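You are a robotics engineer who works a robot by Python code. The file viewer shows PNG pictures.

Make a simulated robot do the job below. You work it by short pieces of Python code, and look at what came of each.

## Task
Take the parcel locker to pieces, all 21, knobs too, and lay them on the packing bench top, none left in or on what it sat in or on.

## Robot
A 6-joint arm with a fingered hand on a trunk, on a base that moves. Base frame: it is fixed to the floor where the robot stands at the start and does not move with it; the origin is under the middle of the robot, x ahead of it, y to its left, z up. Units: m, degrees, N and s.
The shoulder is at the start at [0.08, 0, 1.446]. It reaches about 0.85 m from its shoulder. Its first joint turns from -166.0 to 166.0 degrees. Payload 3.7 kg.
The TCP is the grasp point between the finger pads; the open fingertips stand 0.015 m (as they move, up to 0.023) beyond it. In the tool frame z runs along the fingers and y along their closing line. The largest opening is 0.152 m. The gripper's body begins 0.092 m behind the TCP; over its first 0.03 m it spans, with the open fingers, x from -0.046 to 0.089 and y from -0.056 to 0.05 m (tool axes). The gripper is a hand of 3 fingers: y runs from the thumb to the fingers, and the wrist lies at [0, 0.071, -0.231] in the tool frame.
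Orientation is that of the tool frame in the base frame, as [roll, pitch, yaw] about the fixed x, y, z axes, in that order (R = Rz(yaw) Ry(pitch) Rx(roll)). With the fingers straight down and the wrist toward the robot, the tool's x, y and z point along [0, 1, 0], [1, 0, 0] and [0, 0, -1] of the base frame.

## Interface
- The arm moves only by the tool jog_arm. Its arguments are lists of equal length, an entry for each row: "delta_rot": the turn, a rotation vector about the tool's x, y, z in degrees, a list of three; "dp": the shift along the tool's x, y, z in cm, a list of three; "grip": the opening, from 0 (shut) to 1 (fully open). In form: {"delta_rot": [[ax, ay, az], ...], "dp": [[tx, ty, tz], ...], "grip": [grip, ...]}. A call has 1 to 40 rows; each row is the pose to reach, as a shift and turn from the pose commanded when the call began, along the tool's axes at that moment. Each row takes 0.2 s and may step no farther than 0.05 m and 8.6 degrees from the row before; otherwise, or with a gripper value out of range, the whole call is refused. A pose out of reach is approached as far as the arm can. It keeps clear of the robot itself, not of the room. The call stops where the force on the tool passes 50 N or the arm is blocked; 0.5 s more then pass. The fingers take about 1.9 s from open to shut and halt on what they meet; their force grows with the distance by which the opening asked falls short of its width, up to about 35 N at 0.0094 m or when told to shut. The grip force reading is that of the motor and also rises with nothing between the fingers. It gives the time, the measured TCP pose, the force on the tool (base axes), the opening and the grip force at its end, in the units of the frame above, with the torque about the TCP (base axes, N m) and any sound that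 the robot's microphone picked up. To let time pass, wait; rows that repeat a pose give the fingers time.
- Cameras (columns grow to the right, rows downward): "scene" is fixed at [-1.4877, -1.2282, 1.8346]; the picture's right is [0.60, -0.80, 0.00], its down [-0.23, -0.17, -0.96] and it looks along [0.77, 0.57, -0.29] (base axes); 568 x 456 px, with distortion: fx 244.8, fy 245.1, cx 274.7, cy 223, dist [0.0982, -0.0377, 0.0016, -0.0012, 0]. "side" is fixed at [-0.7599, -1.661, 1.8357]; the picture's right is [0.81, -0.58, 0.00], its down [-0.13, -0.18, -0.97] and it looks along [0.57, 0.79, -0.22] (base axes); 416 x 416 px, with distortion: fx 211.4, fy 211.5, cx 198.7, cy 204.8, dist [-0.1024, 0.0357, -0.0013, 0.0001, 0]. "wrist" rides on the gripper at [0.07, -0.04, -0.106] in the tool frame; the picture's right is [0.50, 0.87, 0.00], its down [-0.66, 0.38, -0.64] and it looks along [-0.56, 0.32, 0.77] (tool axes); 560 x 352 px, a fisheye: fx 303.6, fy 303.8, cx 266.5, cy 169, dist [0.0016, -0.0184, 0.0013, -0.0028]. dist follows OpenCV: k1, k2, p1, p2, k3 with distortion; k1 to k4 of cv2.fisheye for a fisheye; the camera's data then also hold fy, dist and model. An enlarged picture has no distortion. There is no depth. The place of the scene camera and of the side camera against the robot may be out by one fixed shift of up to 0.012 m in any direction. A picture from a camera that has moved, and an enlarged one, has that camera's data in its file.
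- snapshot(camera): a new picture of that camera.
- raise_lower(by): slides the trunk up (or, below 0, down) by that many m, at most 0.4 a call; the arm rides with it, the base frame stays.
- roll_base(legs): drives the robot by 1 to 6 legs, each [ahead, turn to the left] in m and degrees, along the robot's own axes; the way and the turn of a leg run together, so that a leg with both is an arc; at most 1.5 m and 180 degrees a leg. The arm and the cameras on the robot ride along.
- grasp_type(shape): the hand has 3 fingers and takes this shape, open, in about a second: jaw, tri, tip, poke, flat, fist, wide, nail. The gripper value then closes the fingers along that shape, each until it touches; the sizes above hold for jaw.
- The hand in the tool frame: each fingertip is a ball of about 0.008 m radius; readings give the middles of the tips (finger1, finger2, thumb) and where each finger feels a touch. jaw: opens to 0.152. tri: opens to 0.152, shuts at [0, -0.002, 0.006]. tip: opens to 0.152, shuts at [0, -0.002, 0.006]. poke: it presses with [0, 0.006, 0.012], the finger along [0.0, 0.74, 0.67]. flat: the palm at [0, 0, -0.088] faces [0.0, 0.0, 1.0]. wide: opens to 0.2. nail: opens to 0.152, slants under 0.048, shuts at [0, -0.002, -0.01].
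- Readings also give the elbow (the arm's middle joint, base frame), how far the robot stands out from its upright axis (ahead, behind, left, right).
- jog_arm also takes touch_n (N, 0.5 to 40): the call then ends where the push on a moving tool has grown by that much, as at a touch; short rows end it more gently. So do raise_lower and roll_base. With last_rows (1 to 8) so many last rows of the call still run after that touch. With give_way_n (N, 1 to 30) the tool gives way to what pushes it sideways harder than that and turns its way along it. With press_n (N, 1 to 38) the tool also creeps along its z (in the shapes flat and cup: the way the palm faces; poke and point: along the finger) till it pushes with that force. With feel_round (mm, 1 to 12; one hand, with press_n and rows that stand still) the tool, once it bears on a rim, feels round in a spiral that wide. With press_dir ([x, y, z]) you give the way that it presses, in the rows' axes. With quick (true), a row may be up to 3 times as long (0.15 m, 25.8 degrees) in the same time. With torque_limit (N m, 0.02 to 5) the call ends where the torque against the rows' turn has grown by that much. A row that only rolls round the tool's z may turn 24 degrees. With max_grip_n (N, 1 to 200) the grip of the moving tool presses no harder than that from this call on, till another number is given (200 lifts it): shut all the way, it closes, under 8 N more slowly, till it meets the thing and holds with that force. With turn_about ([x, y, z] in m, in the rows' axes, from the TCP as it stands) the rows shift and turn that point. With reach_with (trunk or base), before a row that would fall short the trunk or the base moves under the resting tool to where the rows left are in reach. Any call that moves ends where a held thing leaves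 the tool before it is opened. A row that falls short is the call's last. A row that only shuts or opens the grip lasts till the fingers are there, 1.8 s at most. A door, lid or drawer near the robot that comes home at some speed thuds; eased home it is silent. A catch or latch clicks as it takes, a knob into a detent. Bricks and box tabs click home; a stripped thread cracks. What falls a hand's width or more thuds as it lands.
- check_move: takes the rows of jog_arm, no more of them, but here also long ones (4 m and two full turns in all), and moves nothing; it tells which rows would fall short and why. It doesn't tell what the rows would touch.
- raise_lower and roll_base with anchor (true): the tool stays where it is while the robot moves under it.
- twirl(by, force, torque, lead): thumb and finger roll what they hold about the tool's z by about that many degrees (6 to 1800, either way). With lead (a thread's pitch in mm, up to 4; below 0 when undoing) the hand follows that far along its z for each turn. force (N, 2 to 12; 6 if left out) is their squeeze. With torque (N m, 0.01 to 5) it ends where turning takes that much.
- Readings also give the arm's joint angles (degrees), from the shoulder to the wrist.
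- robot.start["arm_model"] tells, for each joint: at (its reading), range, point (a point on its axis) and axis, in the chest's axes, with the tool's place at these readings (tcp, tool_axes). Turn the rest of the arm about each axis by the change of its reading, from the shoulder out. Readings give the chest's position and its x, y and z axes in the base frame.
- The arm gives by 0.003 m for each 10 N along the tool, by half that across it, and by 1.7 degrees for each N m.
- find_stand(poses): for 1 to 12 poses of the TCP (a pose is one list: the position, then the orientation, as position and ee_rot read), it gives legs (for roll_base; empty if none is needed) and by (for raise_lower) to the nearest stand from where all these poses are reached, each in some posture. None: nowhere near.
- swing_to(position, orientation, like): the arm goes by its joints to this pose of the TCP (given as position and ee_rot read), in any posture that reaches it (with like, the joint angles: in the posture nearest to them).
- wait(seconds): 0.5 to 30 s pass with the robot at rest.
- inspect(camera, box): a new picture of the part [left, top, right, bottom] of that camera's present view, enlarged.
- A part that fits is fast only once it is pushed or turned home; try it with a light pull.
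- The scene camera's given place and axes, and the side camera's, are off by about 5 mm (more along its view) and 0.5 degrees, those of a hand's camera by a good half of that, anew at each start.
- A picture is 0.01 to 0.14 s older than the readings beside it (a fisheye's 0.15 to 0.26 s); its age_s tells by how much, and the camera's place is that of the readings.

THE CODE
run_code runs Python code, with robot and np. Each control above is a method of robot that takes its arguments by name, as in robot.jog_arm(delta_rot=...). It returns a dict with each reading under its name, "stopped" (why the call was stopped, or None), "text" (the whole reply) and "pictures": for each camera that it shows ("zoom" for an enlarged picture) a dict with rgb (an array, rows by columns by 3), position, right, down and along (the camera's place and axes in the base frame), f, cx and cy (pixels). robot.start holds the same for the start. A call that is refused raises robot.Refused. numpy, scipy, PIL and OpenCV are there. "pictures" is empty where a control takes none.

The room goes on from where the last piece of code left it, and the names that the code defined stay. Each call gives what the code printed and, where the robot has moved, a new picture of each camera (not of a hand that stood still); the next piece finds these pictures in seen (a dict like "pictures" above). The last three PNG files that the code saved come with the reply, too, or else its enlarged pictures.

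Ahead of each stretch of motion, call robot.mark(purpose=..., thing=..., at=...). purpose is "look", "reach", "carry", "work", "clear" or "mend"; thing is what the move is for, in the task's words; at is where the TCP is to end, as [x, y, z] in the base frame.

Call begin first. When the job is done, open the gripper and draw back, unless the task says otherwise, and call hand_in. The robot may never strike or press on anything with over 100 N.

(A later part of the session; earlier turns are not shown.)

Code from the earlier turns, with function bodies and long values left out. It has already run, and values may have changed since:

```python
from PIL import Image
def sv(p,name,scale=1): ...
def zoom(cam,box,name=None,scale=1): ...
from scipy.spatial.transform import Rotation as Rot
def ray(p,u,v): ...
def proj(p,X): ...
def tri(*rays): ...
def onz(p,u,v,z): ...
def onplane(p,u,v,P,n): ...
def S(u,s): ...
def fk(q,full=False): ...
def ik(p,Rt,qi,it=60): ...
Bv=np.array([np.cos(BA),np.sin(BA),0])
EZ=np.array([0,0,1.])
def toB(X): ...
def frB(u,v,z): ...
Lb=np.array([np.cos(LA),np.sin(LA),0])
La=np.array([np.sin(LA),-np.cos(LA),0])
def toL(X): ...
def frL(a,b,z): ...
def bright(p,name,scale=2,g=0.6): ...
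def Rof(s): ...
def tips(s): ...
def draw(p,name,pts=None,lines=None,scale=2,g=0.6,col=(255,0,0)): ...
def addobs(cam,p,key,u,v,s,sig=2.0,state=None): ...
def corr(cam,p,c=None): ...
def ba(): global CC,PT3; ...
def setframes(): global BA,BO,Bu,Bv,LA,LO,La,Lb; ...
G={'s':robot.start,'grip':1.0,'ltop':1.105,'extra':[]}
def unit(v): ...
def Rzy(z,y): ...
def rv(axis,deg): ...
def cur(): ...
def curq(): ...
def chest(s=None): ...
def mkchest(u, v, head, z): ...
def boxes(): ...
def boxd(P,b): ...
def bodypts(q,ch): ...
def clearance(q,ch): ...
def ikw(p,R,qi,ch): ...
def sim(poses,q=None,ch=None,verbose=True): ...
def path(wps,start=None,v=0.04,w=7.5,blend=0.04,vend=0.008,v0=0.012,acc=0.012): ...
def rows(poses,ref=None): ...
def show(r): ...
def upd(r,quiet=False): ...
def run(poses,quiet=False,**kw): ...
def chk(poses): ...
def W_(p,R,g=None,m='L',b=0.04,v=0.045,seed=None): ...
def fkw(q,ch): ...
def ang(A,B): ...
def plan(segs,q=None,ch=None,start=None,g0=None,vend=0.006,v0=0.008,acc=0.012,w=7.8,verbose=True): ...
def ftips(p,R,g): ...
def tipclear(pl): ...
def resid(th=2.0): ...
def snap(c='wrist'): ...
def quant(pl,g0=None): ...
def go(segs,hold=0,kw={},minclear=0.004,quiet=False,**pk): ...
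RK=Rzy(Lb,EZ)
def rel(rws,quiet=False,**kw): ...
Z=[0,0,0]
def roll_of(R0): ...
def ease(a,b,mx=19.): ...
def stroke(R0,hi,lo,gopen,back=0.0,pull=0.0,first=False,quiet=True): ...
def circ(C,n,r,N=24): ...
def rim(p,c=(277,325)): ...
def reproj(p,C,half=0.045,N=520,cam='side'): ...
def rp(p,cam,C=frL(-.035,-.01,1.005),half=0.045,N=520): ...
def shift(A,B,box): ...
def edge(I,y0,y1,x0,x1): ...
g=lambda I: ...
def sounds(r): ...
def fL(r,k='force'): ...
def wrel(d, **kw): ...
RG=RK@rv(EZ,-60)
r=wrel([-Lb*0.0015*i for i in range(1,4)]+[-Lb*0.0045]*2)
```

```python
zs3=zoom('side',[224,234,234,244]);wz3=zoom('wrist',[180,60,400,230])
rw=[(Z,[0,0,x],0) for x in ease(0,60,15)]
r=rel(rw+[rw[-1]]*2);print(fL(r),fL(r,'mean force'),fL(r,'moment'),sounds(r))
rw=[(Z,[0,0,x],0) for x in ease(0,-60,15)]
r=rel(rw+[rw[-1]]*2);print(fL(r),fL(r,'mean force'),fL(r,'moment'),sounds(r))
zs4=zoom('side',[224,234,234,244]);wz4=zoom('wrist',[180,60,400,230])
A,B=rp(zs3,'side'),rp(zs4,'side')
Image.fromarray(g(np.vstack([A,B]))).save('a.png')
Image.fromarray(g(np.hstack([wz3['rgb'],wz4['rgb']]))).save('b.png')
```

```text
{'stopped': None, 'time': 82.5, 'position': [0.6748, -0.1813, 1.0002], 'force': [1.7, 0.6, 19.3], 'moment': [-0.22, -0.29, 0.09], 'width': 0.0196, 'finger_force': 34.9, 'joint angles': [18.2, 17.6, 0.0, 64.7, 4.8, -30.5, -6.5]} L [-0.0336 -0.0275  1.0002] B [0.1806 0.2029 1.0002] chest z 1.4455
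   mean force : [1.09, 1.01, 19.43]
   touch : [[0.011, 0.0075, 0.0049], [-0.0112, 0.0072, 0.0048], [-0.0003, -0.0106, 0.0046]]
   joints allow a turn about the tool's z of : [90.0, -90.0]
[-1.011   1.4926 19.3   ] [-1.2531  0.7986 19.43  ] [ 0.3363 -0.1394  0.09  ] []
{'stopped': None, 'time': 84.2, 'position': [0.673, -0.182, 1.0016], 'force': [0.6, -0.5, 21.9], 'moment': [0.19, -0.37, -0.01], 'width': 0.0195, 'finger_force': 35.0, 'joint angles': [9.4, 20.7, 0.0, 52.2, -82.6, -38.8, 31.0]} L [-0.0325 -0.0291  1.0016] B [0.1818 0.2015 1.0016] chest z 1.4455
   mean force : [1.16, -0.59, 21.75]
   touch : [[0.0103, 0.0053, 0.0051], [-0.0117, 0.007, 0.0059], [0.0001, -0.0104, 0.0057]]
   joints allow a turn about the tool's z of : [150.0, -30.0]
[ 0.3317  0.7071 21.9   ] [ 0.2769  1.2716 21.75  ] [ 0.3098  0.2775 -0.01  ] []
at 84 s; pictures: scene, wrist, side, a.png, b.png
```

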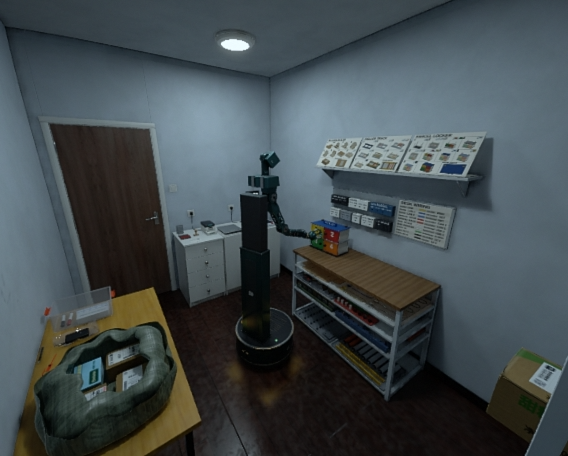

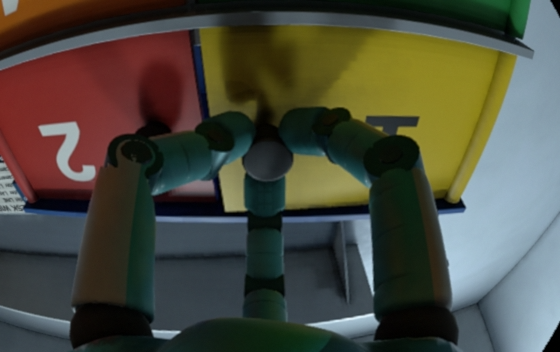

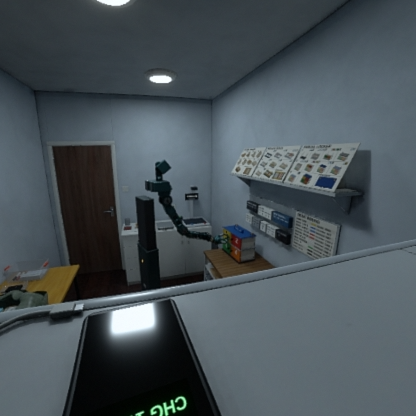

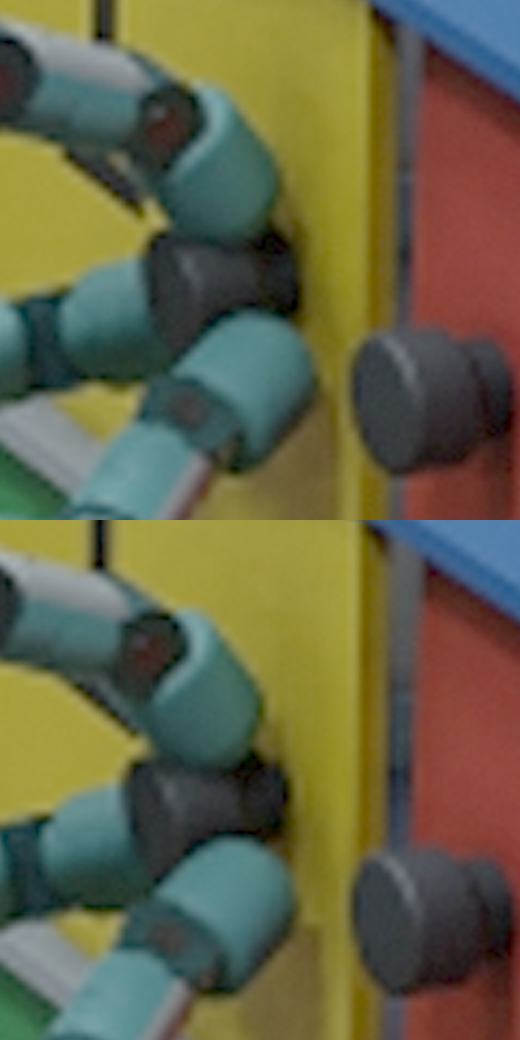

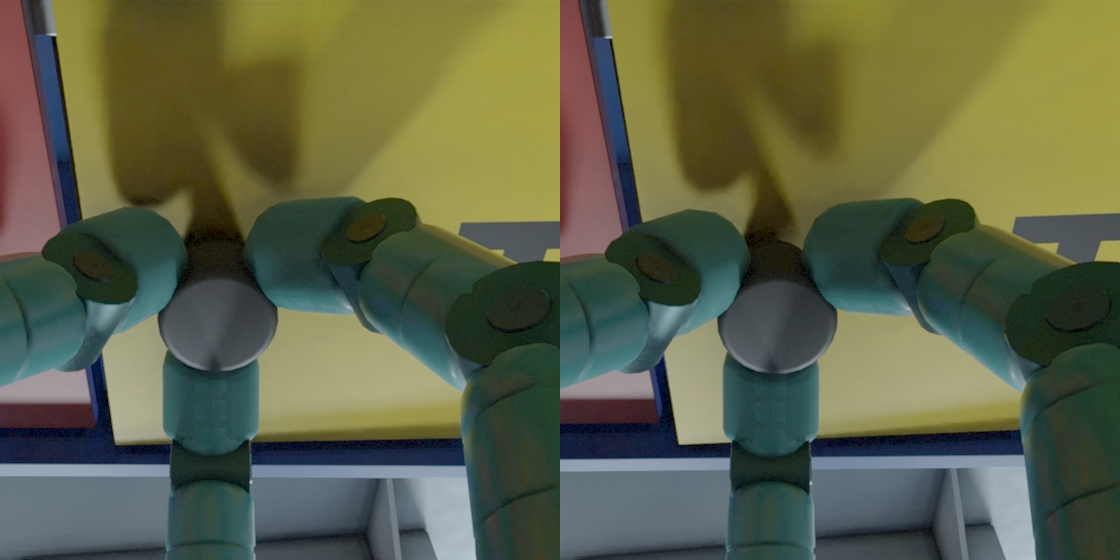

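```python
def wiggle(moves,g=0,hold=1,**kw):
    """moves: (roll change, shift in base frame), each spread over eased rows"""
    R=cur()[1];rw=[];a0=0;d0=np.zeros(3)
    for da,dd in moves:
        n=int(np.ceil(abs(da)/8.3))
        for t in np.arange(1,n+1)/n: rw.append((R.T@(d0+t*np.array(dd)),[0,0,a0+t*da],g))
        a0+=da;d0=d0+dd
    r=rel(rw+[rw[-1]]*hold,quiet=True,**kw);print(r['stopped'],r['time'],'L',toL(r['position']),'F',fL(r),'M',fL(r,'moment'),'w',r['width'],sounds(r));return r
r=wiggle([(48,-Lb*0.004+EZ*0.003),(-48,-Lb*0.003)])
zs4=zoom('side',[224,234,234,244]);Image.fromarray(g(rp(zs4,'side',N=900))).save('a.png')
```

```text
None 87.0 L [-0.0334 -0.0361  1.0003] F [ 0.1523  3.7612 14.4   ] M [ 0.3996  0.0529 -0.05  ] w 0.0192 []
at 87 s; pictures: scene, wrist, side, a.png
```

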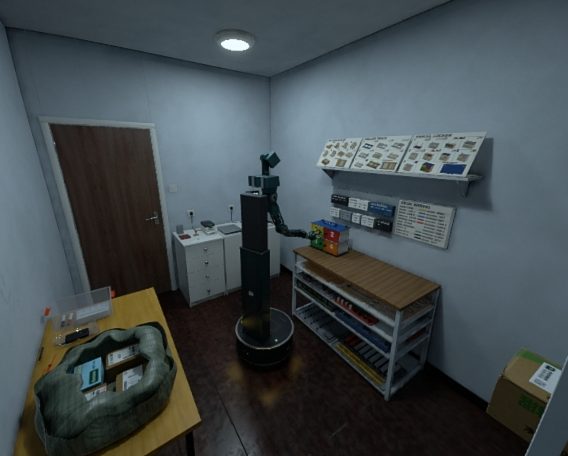

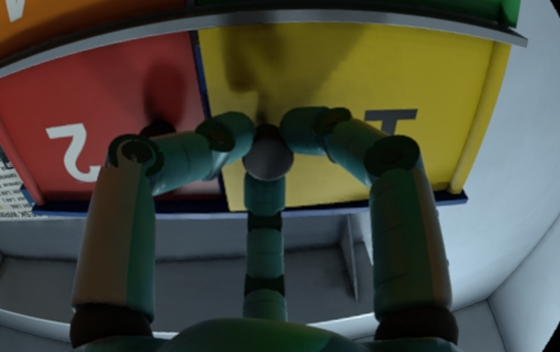

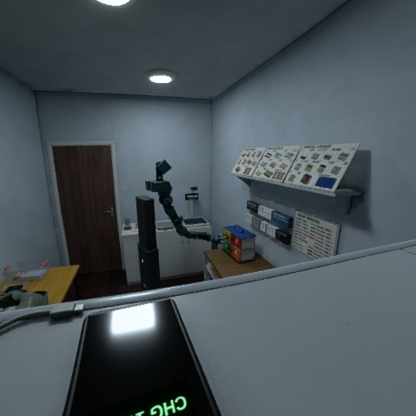

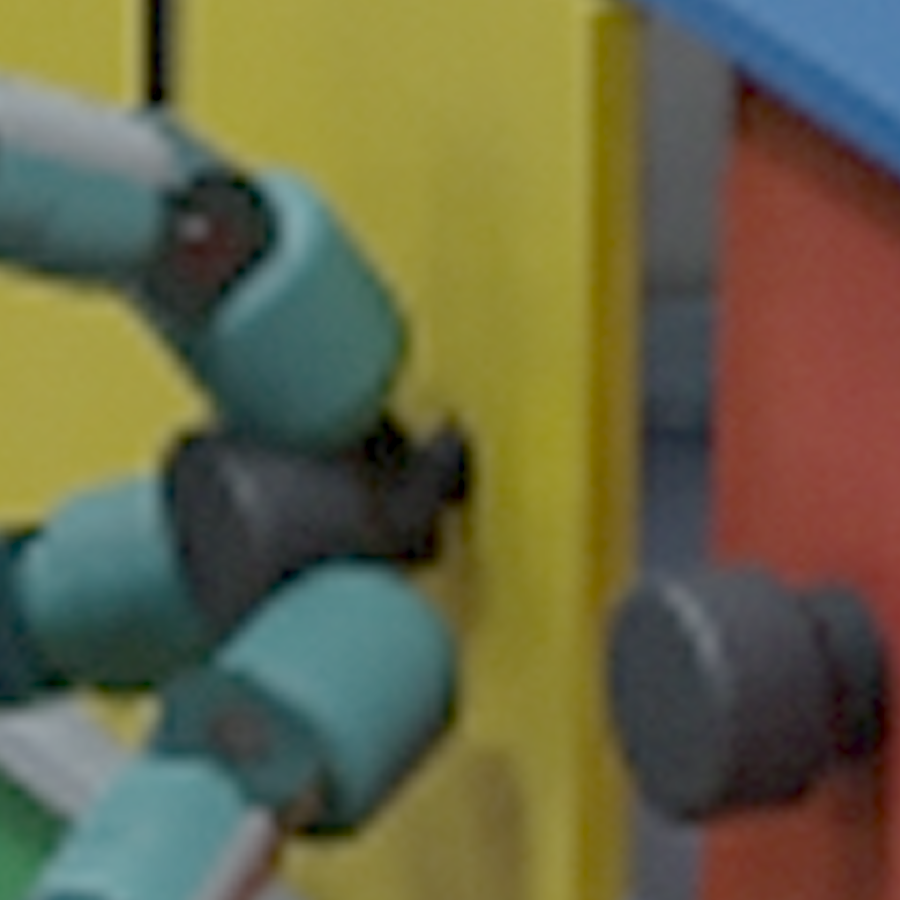

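```python
r=wiggle([(48,-Lb*0.002+EZ*0.003),(-48,-Lb*0.003)])
zs4=zoom('side',[224,234,234,244]);Image.fromarray(g(rp(zs4,'side',C=frL(-.035,-.02,1.0),N=900))).save('a.png')
```

```text
None 89.9 L [-0.0319 -0.0415  0.9994] F [ 0.3595  2.575  10.5   ] M [ 0.3294  0.0449 -0.03  ] w 0.0192 []
at 90 s; pictures: scene, wrist, side, a.png
```

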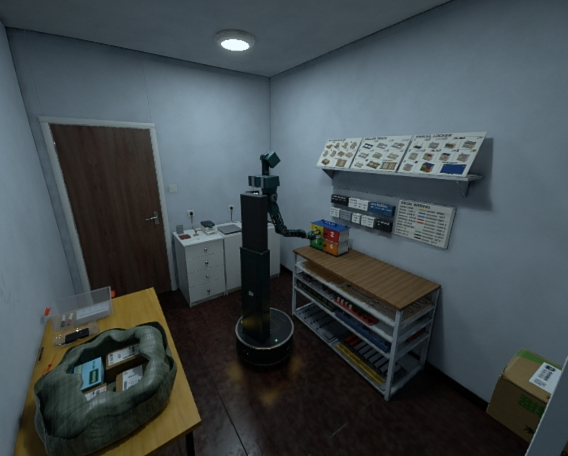

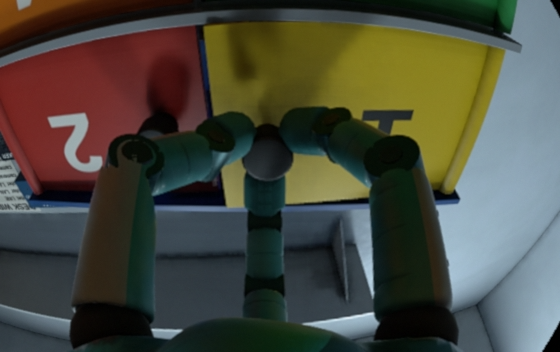

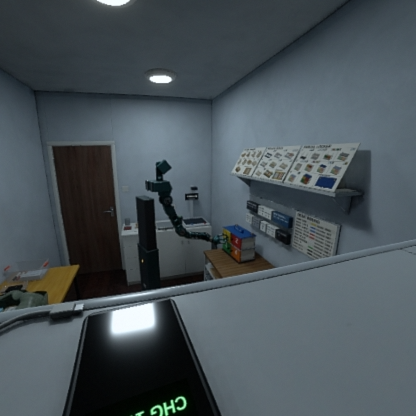

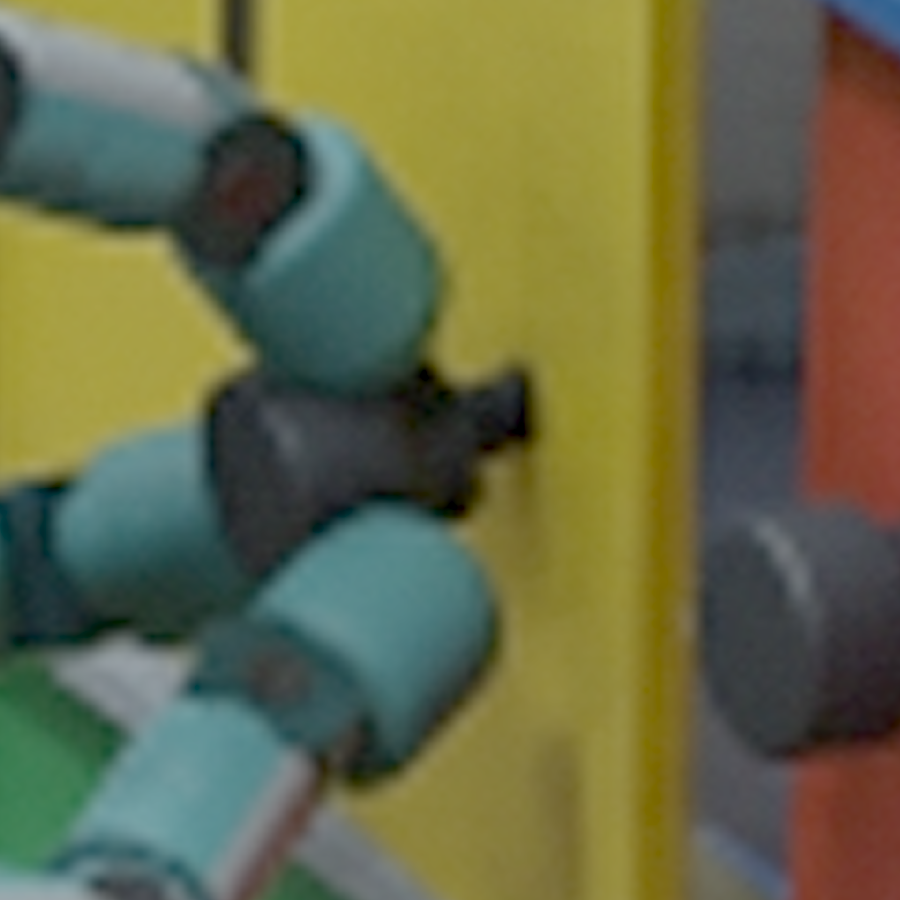

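```python
r=wiggle([(108,-Lb*0.004+EZ*0.001)])
zs4=zoom('side',[224,234,234,244]);Image.fromarray(g(rp(zs4,'side',C=frL(-.035,-.02,1.0),N=900))).save('a.png')
```

```text
None 93.3 L [-0.0335 -0.0469  0.9941] F [-0.4169  0.4077 -1.1   ] M [-0.0585  0.026  -0.01  ] w 0.0194 []
at 93 s; pictures: scene, wrist, side, a.png
```

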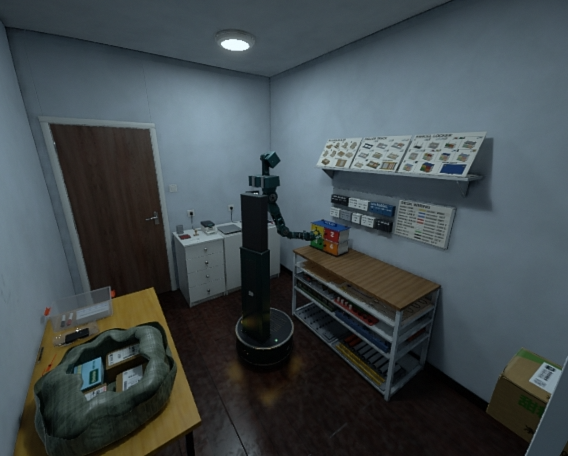

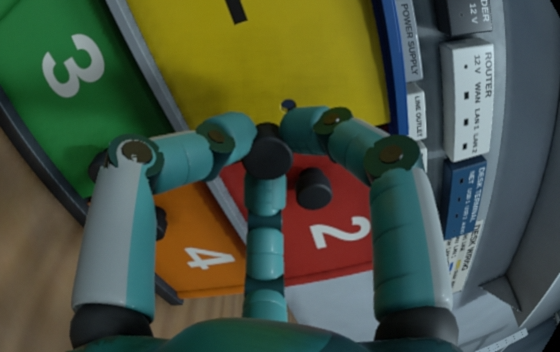

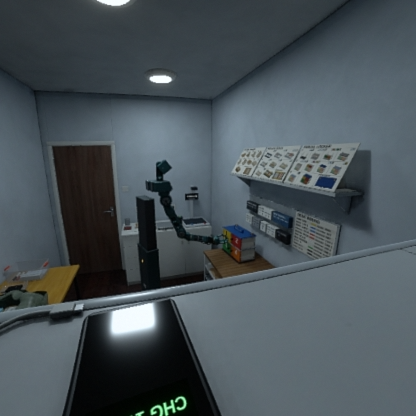

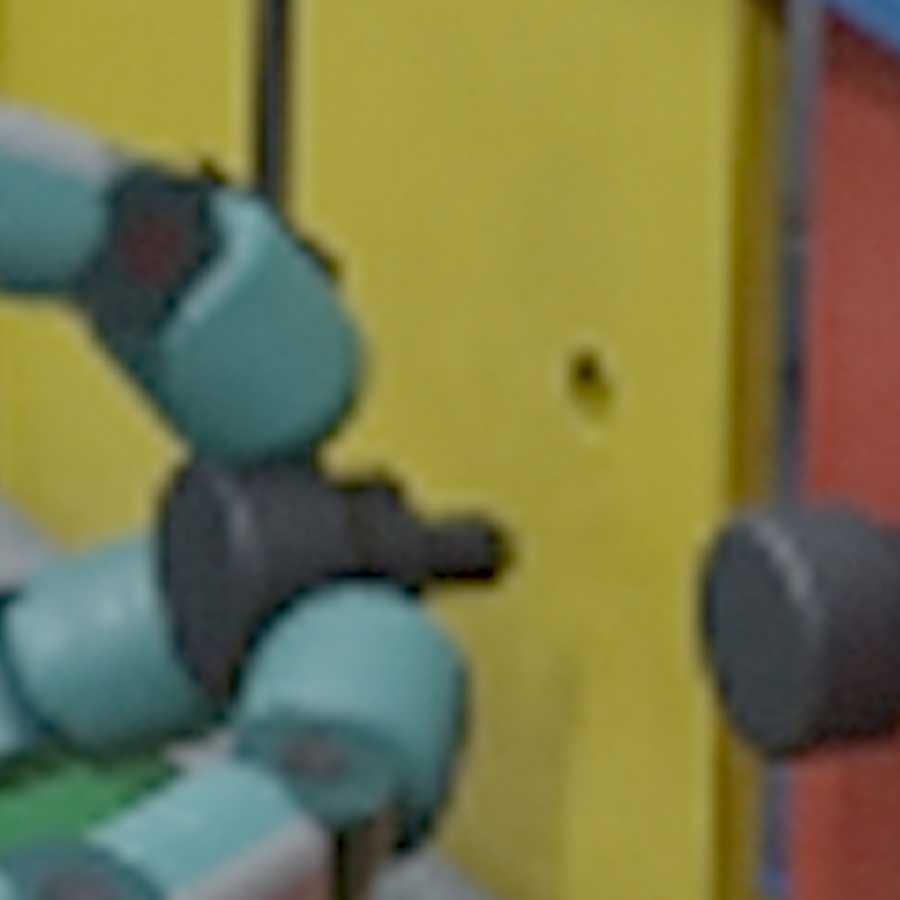

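```python
def Rlay(dirh,tilt,roll=0):
    dirh=unit(dirh);z=dirh*np.cos(np.radians(tilt))-EZ*np.sin(np.radians(tilt));return Rzy(z,EZ)@rv(EZ,roll)
def probe(p,R,ch,seed):
    q,e=ikw(np.array(p),R,np.array(seed,float),ch);return 'e%.3f q%s %s'%(e,q.round(0),clearance(q,ch))
c0=chest()
for z in (1.25,1.32):
    ch=(c0[0]*[1,1,0]+z*EZ,c0[1]);print('chest',z)
    for roll in (-80,0,80): print(' k2',roll,probe(frL(.03,-.02,1.005),RK@rv(EZ,roll),ch,[20,20,70,roll,-40,-roll/3]))
    for a in (-.03,.03):
      for roll in (25,95): print(' low',a,roll,probe(frL(a,-.02,.875),RK@rv(EZ,roll),ch,[20,20,70,roll,-40,-roll/3]))
    for u in (.35,.30,.12):
        print(' put',u,probe(frB(u,.165,.821),Rlay(Bv,35,60),ch,[20,20,70,40,-70,0]))
print(G['s']['fingertips'],G['s']['touch'])
```

```text
chest 1.25
 k2 -80 e0.000 q[ 17.  20.  95. -54. -47. -35.] (0.081, 'hand/locker')
 k2 0 e0.000 q[ 27.  25. 100.  10. -76. -11.] (0.081, 'hand/locker')
 k2 80 e0.000 q[ 36.  24.  87.  72. -66.  19.] (0.081, 'hand/locker')
 low -0.03 25 e0.000 q[ 23.  18.  80.  29. -51.  -5.] (0.026, 'hand/bench')
 low -0.03 95 e0.000 q[ 29.  22.  59. 101. -55. -10.] (0.015, 'fore/bench')
 low 0.03 25 e0.000 q[ 31.  20.  76.  36. -54. -15.] (0.026, 'hand/bench')
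 low 0.03 95 e0.000 q[ 36.  26.  52. 100. -63. -12.] (0.014, 'fore/bench')
 put 0.35 e0.000 q[ 46.  29.  71.  44. -88.  21.] (0.046, 'hand/bench')
 put 0.3 e0.000 q[ 40.  26.  77.  43. -86.  27.] (0.046, 'hand/bench')
 put 0.12 e0.000 q[ 16.  21.  85.  33. -74.  47.] (0.046, 'hand/bench')
chest 1.32
 k2 -80 e0.000 q[ 17.  17.  83. -67. -40. -17.] (0.081, 'hand/locker')
 k2 0 e0.000 q[ 27.  21.  91.  11. -63. -13.] (0.081, 'hand/locker')
 k2 80 e0.000 q[ 36.  23.  74.  79. -63.   4.] (0.081, 'hand/locker')
 low -0.03 25 e0.000 q[ 23.  20.  62.  39. -37. -18.] (0.026, 'hand/bench')
 low -0.03 95 e0.003 q[ 29.  42.   2. 121. -69. -50.] (0.023, 'fore/bench')
 low 0.03 25 e0.000 q[ 31.  23.  57.  46. -42. -30.] (0.026, 'hand/bench')
 low 0.03 95 e0.019 q[ 36.  39.  10. 113. -71. -42.] (0.027, 'wrist/bench')
 put 0.35 e0.000 q[ 46.  31.  53.  46. -77.   9.] (0.046, 'hand/bench')
 put 0.3 e0.000 q[ 40.  26.  61.  44. -75.  16.] (0.046, 'hand/bench')
 put 0.12 e0.000 q[ 16.  21.  70.  36. -62.  38.] (0.046, 'hand/bench')
[[0.0138, 0.0079, 0.0049], [-0.0146, 0.009, 0.0053], [-0.0001, -0.0126, 0.0047]] [[0.0098, 0.007, 0.0052], [-0.0109, 0.0071, 0.0063], [0.0, -0.0101, 0.0045]]
at 93 s; pictures: none, as the robot has not moved
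```

```python
ZB=0.801
RP=Rlay(Bv,35,60);tg=frB(.35,.160,.8205)
robot.mark(purpose='carry',thing='knob of door 1',at=tg.tolist())
p,R=cur()
r=go([W_(p-0.03*Lb+0.02*La,R@rv(EZ,3),b=.04),W_(tg+(0.176+0.010)*EZ,RP,m='J')])
r=upd(robot.raise_lower(by=-0.176))
r=go([W_(tg-0.002*EZ,RP,v=0.005)],kw=dict(touch_n=2.0));print(r['fingertips'])
bright(zoom('side',[220,250,242,270]),'a.png',2.5)
```

```text
{'n': 9, 'err': 0.0, 'margin': array([118.,  79.,  62.,  98.,  28., 149.]), 'clear': (0.107, 'hand/locker'), 'at': 5, 'minq5': 45, 'qend': array([ 46.,  28.,  70.,  44., -87.,  19.])}
{'stopped': None, 'time': 95.7, 'position': [0.5773, -0.3278, 1.0054], 'force': [-0.6, 0.1, 0.6], 'moment': [0.01, 0.02, -0.03], 'width': 0.0197, 'finger_force': 34.7, 'joint angles': [45.9, 28.5, 0.0, 70.1, 44.0, -87.5, 19.0]} L [ 0.1328 -0.0847  1.0054] B [0.3514 0.1607 1.0054] chest z 1.4465
   touch : [[0.0096, 0.0074, 0.0044], [-0.0112, 0.0074, 0.0064], [0.0001, -0.0104, 0.0039]]
   joints allow a turn about the tool's z of : [140.0, -200.0]
{'stopped': None, 'time': 98.4, 'position': [0.5772, -0.3283, 0.8295], 'force': [0.1, 0.2, 0.5], 'moment': [-0.01, 0.01, -0.02], 'width': 0.0198, 'finger_force': 34.8, 'joint angles': [45.9, 28.5, 0.0, 69.8, 44.0, -87.3, 18.8]} L [ 0.1333 -0.0847  0.8295] B [0.3519 0.1608 0.8295] chest z 1.2721
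   touch : [[0.0098, 0.007, 0.005], [-0.0116, 0.007, 0.0061], [-0.0005, -0.0097, 0.0041]]
{'n': 3, 'err': 0.0, 'margin': array([118.,  94.,  65., 120.,  28., 154.]), 'clear': (0.043, 'hand/bench'), 'at': 2, 'minq5': 85, 'qend': array([ 46.,  28.,  67.,  44., -85.,  17.])}
{'stopped': None, 'time': 99.5, 'position': [0.5785, -0.3256, 0.82], 'force': [0.3, 0.3, 1.7], 'moment': [-0.04, -0.03, 0.03], 'width': 0.0197, 'finger_force': 34.9, 'joint angles': [45.8, 28.1, 0.0, 68.2, 44.1, -85.6, 17.4]} L [ 0.1304 -0.0841  0.82  ] B [0.3489 0.1611 0.82  ] chest z 1.2721
   touch : [[0.0104, 0.0073, 0.0048], [-0.0116, 0.0071, 0.0064], [0.0007, -0.0092, 0.0046]]
   joints allow a turn about the tool's z of : [140.0, -200.0]
[[0.0138, 0.0079, 0.0049], [-0.0146, 0.009, 0.0053], [-0.0001, -0.0126, 0.0047]]
at 100 s; pictures: scene, wrist, side, a.png
```

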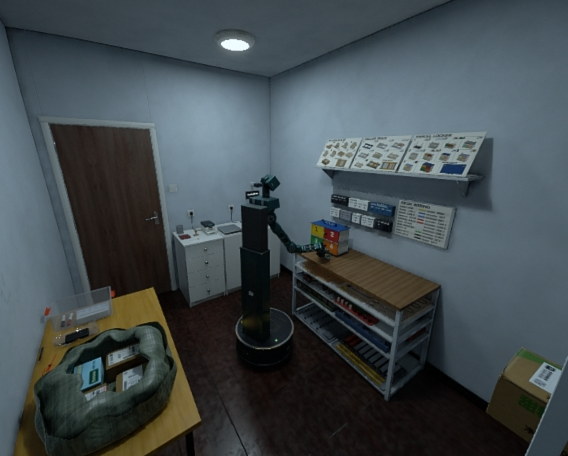

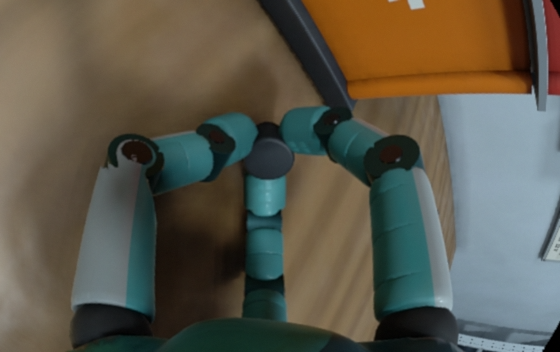

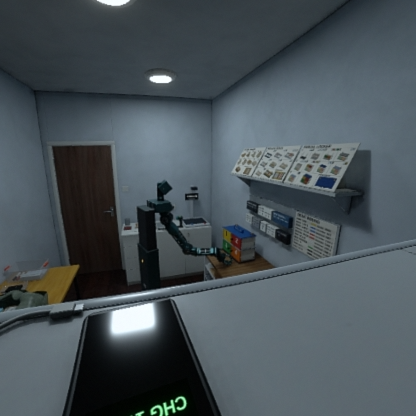

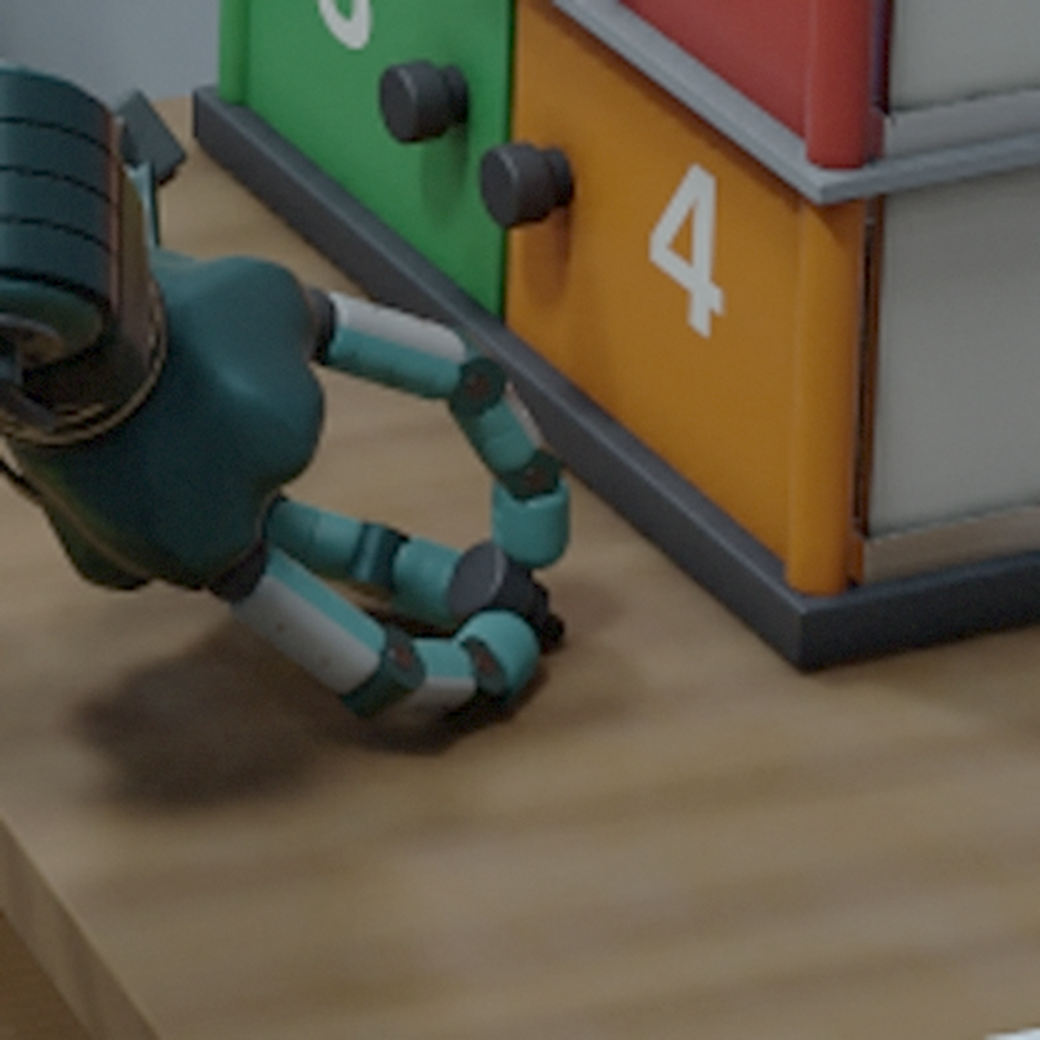

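```python
def release_small(g1=0.25,up=0.005,gs=(0.15,0.18,0.215)):
    R=cur()[1];n=len(gs)+1
    rw=[(R.T@(EZ*up*(i+1)/n),Z,x) for i,x in enumerate(list(gs)+[g1])]
    return rel(rw+[rw[-1]],quiet=True)
robot.mark(purpose='clear',thing='knob of door 1',at=(tg+0.04*EZ-0.02*Bv).tolist())
r=release_small();show(r)
bright(zoom('side',[220,250,242,270]),'a.png',2.5)
```

```text
{'stopped': None, 'time': 101.0, 'position': [0.5779, -0.3254, 0.8243], 'force': [0.0, -0.4, 1.4], 'moment': [0.02, -0.01, -0.03], 'width': 0.0386, 'finger_force': 0.0, 'joint angles': [45.7, 28.2, 0.0, 69.0, 44.0, -86.4, 18.2]} L [ 0.1304 -0.0848  0.8243] B [0.3489 0.1604 0.8243] chest z 1.2721
   touch : [None, None, [-0.0049, -0.0277, 0.0151]]
   joints allow a turn about the tool's z of : [140.0, -200.0]
at 101 s; pictures: scene, wrist, side, a.png
```

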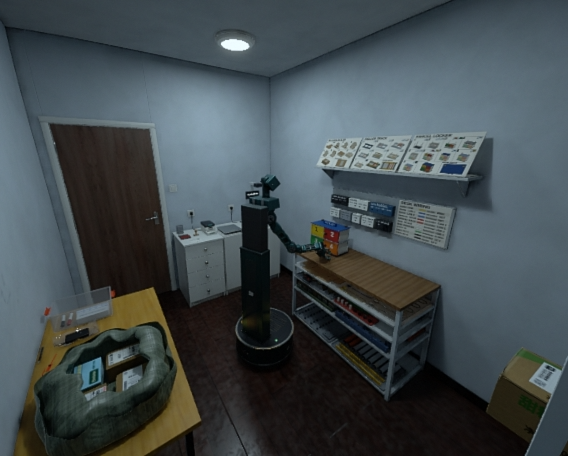

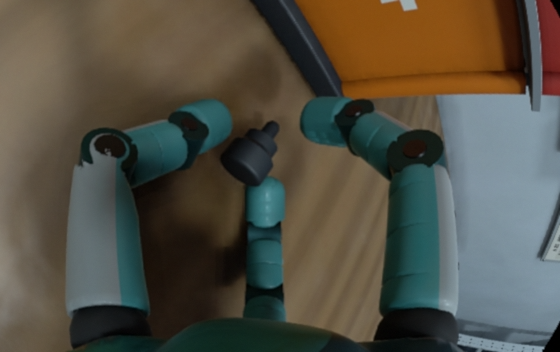

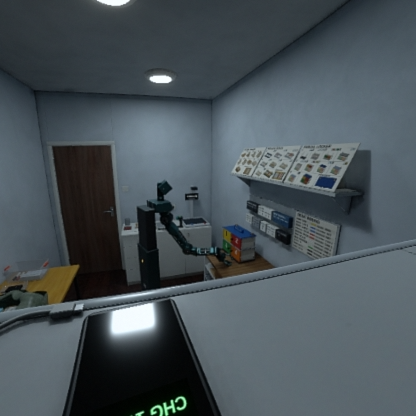

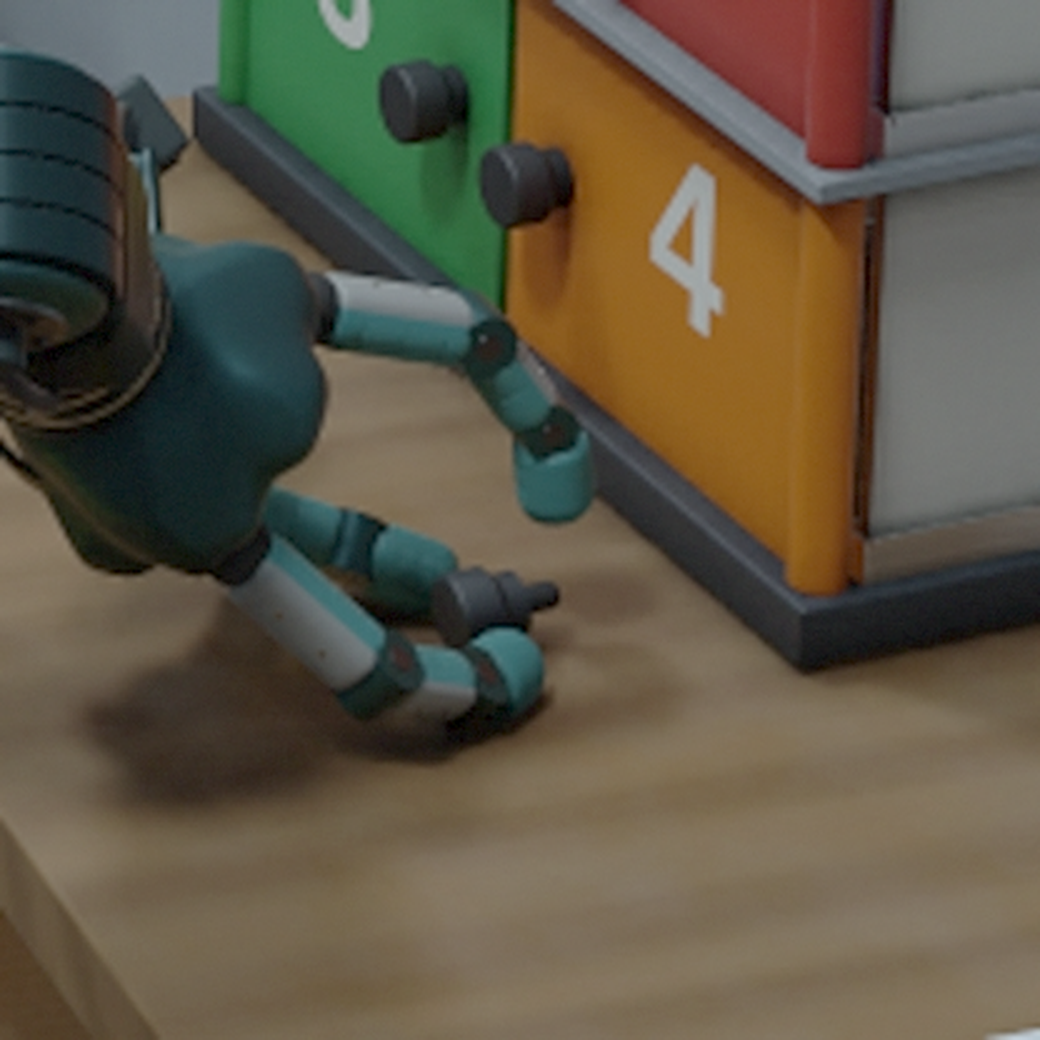

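```python
p,R=cur();k2=frL(0.029,-0.020,1.0055);RG=RK@rv(EZ,66)
robot.mark(purpose='reach',thing='knob of door 2',at=k2.tolist())
r=go([W_(p+0.035*EZ,R,v=0.012,b=.02),W_(k2-0.06*Lb-0.01*EZ,RG,m='J',b=.04),W_(k2-0.025*Lb,RG,v=.02,b=0.01),W_(k2,RG,v=.012)],hold=1)
bright(zoom('side',[216,232,246,270]),'a.png',2.5)
```

```text
{'n': 13, 'err': 0.0, 'margin': array([118.,  81.,  49., 101.,  24., 150.]), 'clear': (0.059, 'hand/bench'), 'at': 0, 'minq5': 68, 'qend': array([ 36.,  24.,  87.,  63., -68.,  12.])}
{'stopped': None, 'time': 104.1, 'position': [0.6682, -0.246, 1.0039], 'force': [-0.2, -0.3, 0.1], 'moment': [-0.01, 0.0, 0.03], 'width': 0.0366, 'finger_force': 0.1, 'joint angles': [35.6, 23.8, 0.0, 86.9, 62.8, -67.1, 11.7]} L [ 0.0307 -0.0175  1.0039] B [0.2437 0.2186 1.0039] chest z 1.2721
   joints allow a turn about the tool's z of : [110.0, -220.0]
at 104 s; pictures: scene, wrist, side, a.png
```

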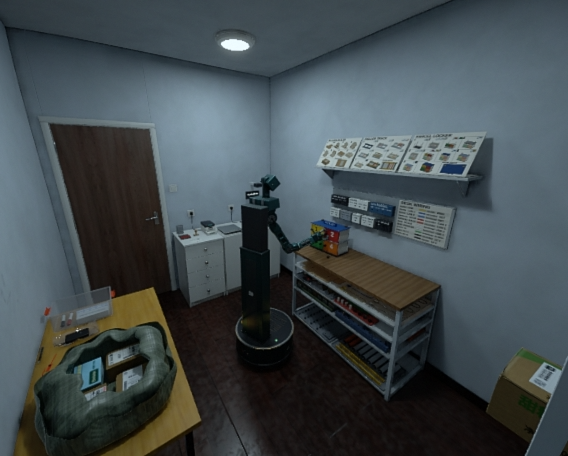

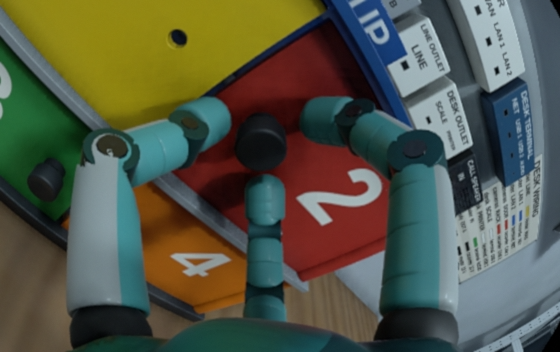

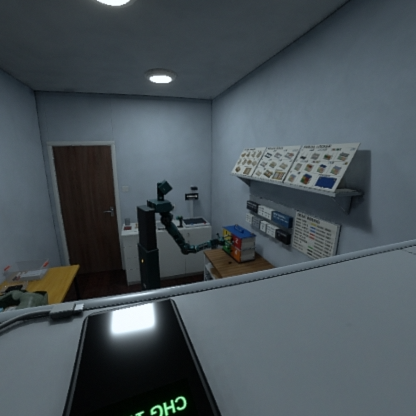

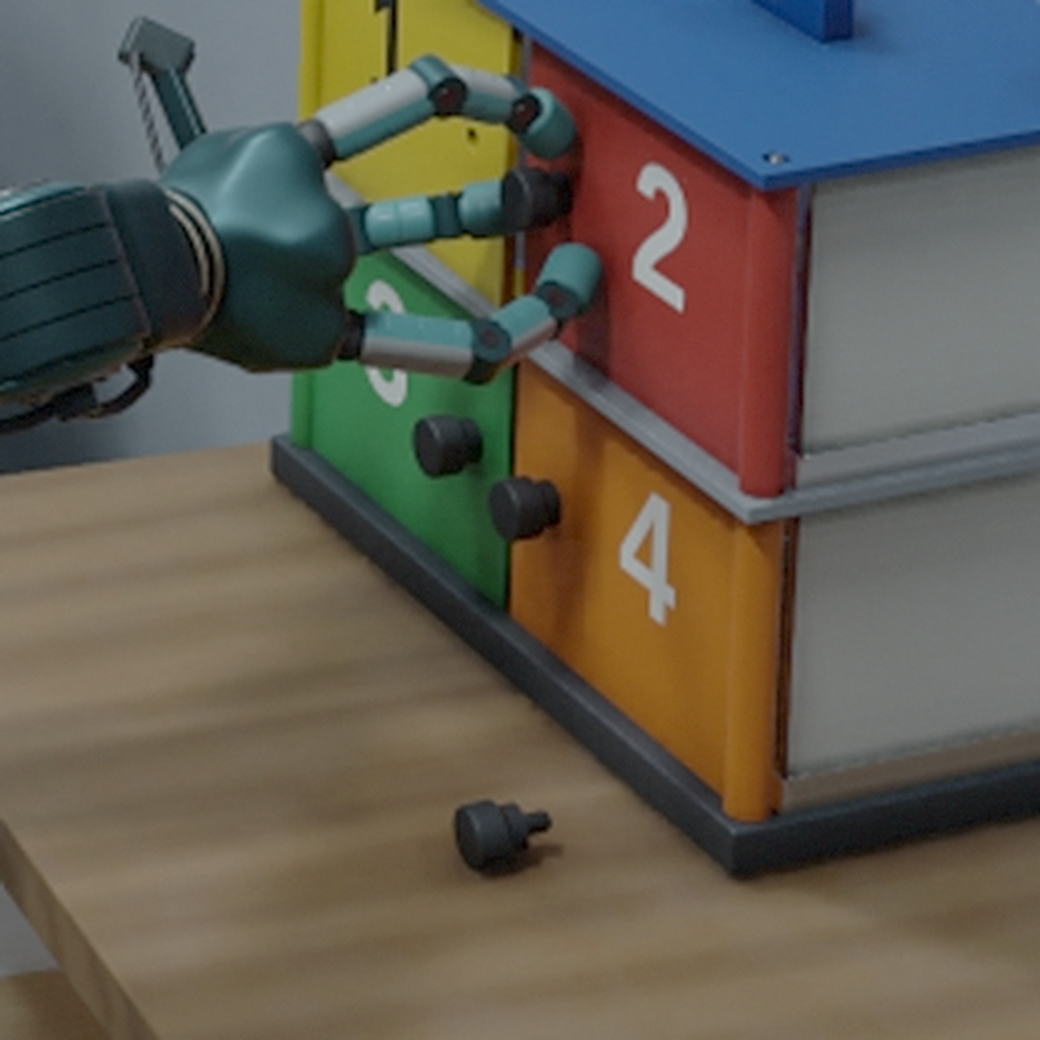

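```python
G['cmd']=cur()
def cmd(): return G['cmd'] if G.get('cmd') is not None else cur()
def rel(rws,quiet=False,**kw):
    p,R=cmd()
    r=upd(robot.jog_arm(dp=[[100*float(c) for c in x[0]] for x in rws],delta_rot=[[float(c) for c in x[1]] for x in rws],grip=[float(x[2]) for x in rws],**kw),quiet);G['grip']=rws[-1][2]
    G['cmd']=None if (r['stopped'] or 'press_n' in kw or 'give_way_n' in kw) else (p+R@np.array(rws[-1][0],float),R@Rot.from_rotvec(np.radians(rws[-1][1])).as_matrix())
    return r
def run(poses,quiet=False,**kw):
    for i in range(0,len(poses),40):
        c=poses[i:i+40];r=upd(robot.jog_arm(**rows(c,cmd()),**kw),quiet);G['grip']=c[-1][2]
        G['cmd']=None if r['stopped'] else (c[-1][0].copy(),c[-1][1].copy())
        if r['stopped']: break
    return r
def go(segs,hold=0,kw={},minclear=0.004,quiet=False,**pk):
    if np.linalg.norm(G['s']['force'])<1.2 and np.linalg.norm(cmd()[0]-cur()[0])>0.003: G['cmd']=None
    pl=quant(plan(segs,verbose=not quiet,start=cmd(),**pk));pl+=[pl[-1]]*hold
    if G['info']['err']>0.002 or G['info']['clear'][0]<minclear: raise Exception('plan bad %s'%G['info'])
    t=robot.check_move(**rows(pl[:40],cmd()))['text']
    if not t.startswith('every'): raise Exception(t)
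    return run(pl,quiet=quiet,**kw)
def trunk(by,**kw):
    p,R=cmd();r=upd(robot.raise_lower(by=by,**kw));G['cmd']=None;return r
def wrel(d,**kw):
    R=cmd()[1];return rel([(R.T@np.array(x),Z,G['grip']) for x in d],**kw)
def brief(r): print(r['stopped'],r['time'],'L',toL(r['position']),'F',fL(r),'M',fL(r,'moment'),'w',r['width'],r['finger_force'],sounds(r))
robot.mark(purpose='work',thing='knob of door 2',at=(k2-0.02*Lb).tolist())
p,R=cmd();d=R.T@(k2-p)
r=rel([(d,Z,0.2),(d,Z,0)],quiet=True);brief(r);print(r['touch'])
r=wrel([-EZ*0.003*i for i in range(1,6)],touch_n=20,quiet=True);brief(r)
r=wiggle([(-16,-Lb*0.004),(-120,-Lb*0.0045)],hold=0)
bright(zoom('side',[224,234,236,246]),'a.png',2.5)
```

```text
None 106.0 L [ 0.0301 -0.0232  1.0079] F [0.1889 0.4629 0.4   ] M [ 0.0168  0.0147 -0.04  ] w 0.022 24.3 []
[[0.009, 0.0043, 0.006], [-0.0096, 0.0045, 0.005], [0.0006, -0.0132, 0.0052]]
None 107.2 L [ 0.0299 -0.0223  1.0029] F [ 0.0668  0.5344 14.8   ] M [0.3298 0.0037 0.02  ] w 0.0221 35.3 ['heard: pop']
None 111.1 L [ 0.0262 -0.0304  1.0012] F [-1.8493  2.7203 11.7   ] M [0.2789 0.0007 0.    ] w 0.0227 []
at 111 s; pictures: scene, wrist, side, a.png
```

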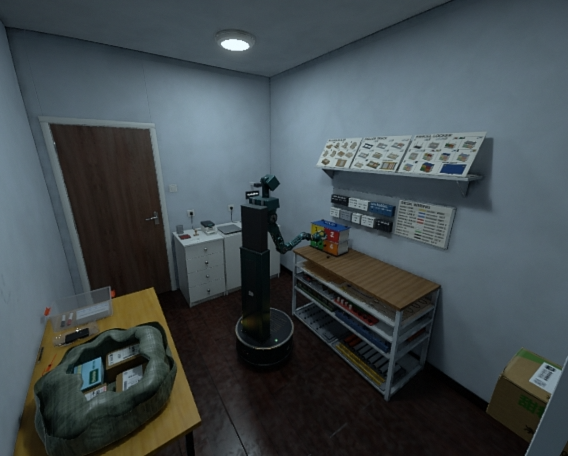

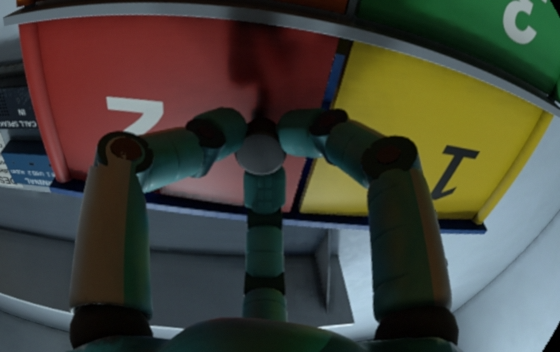

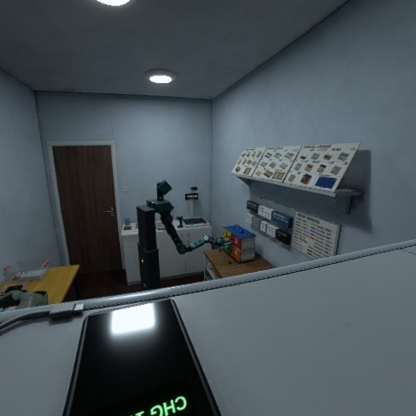

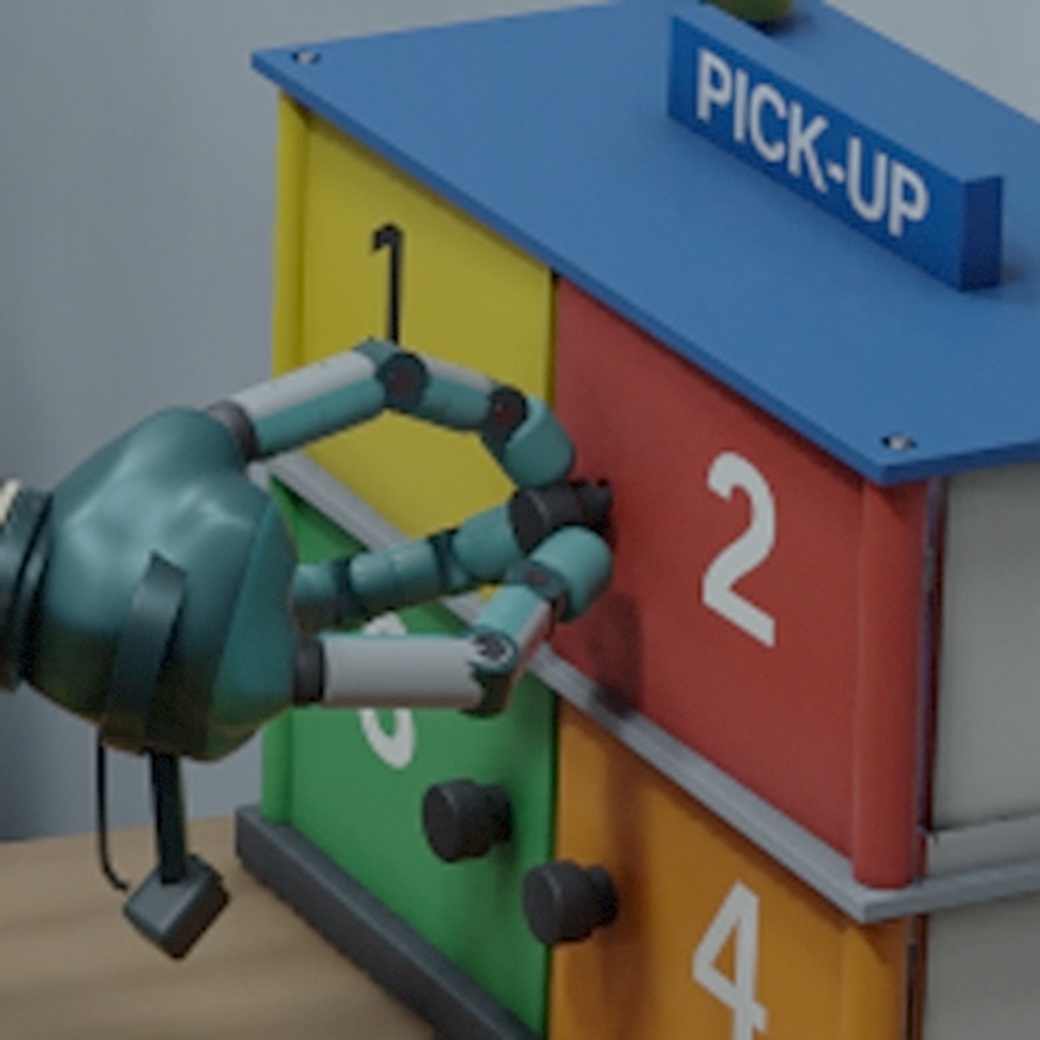

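```python
r=wiggle([(32,EZ*0.012-Lb*0.001),(56,-Lb*0.016)],hold=0)
bright(zoom('side',[224,234,236,246]),'a.png',2.5)
```

```text
None 113.8 L [ 0.0288 -0.0492  1.005 ] F [0.2142 0.3662 3.6   ] M [ 0.138   0.0258 -0.01  ] w 0.0227 []
at 114 s; pictures: scene, wrist, side, a.png
```

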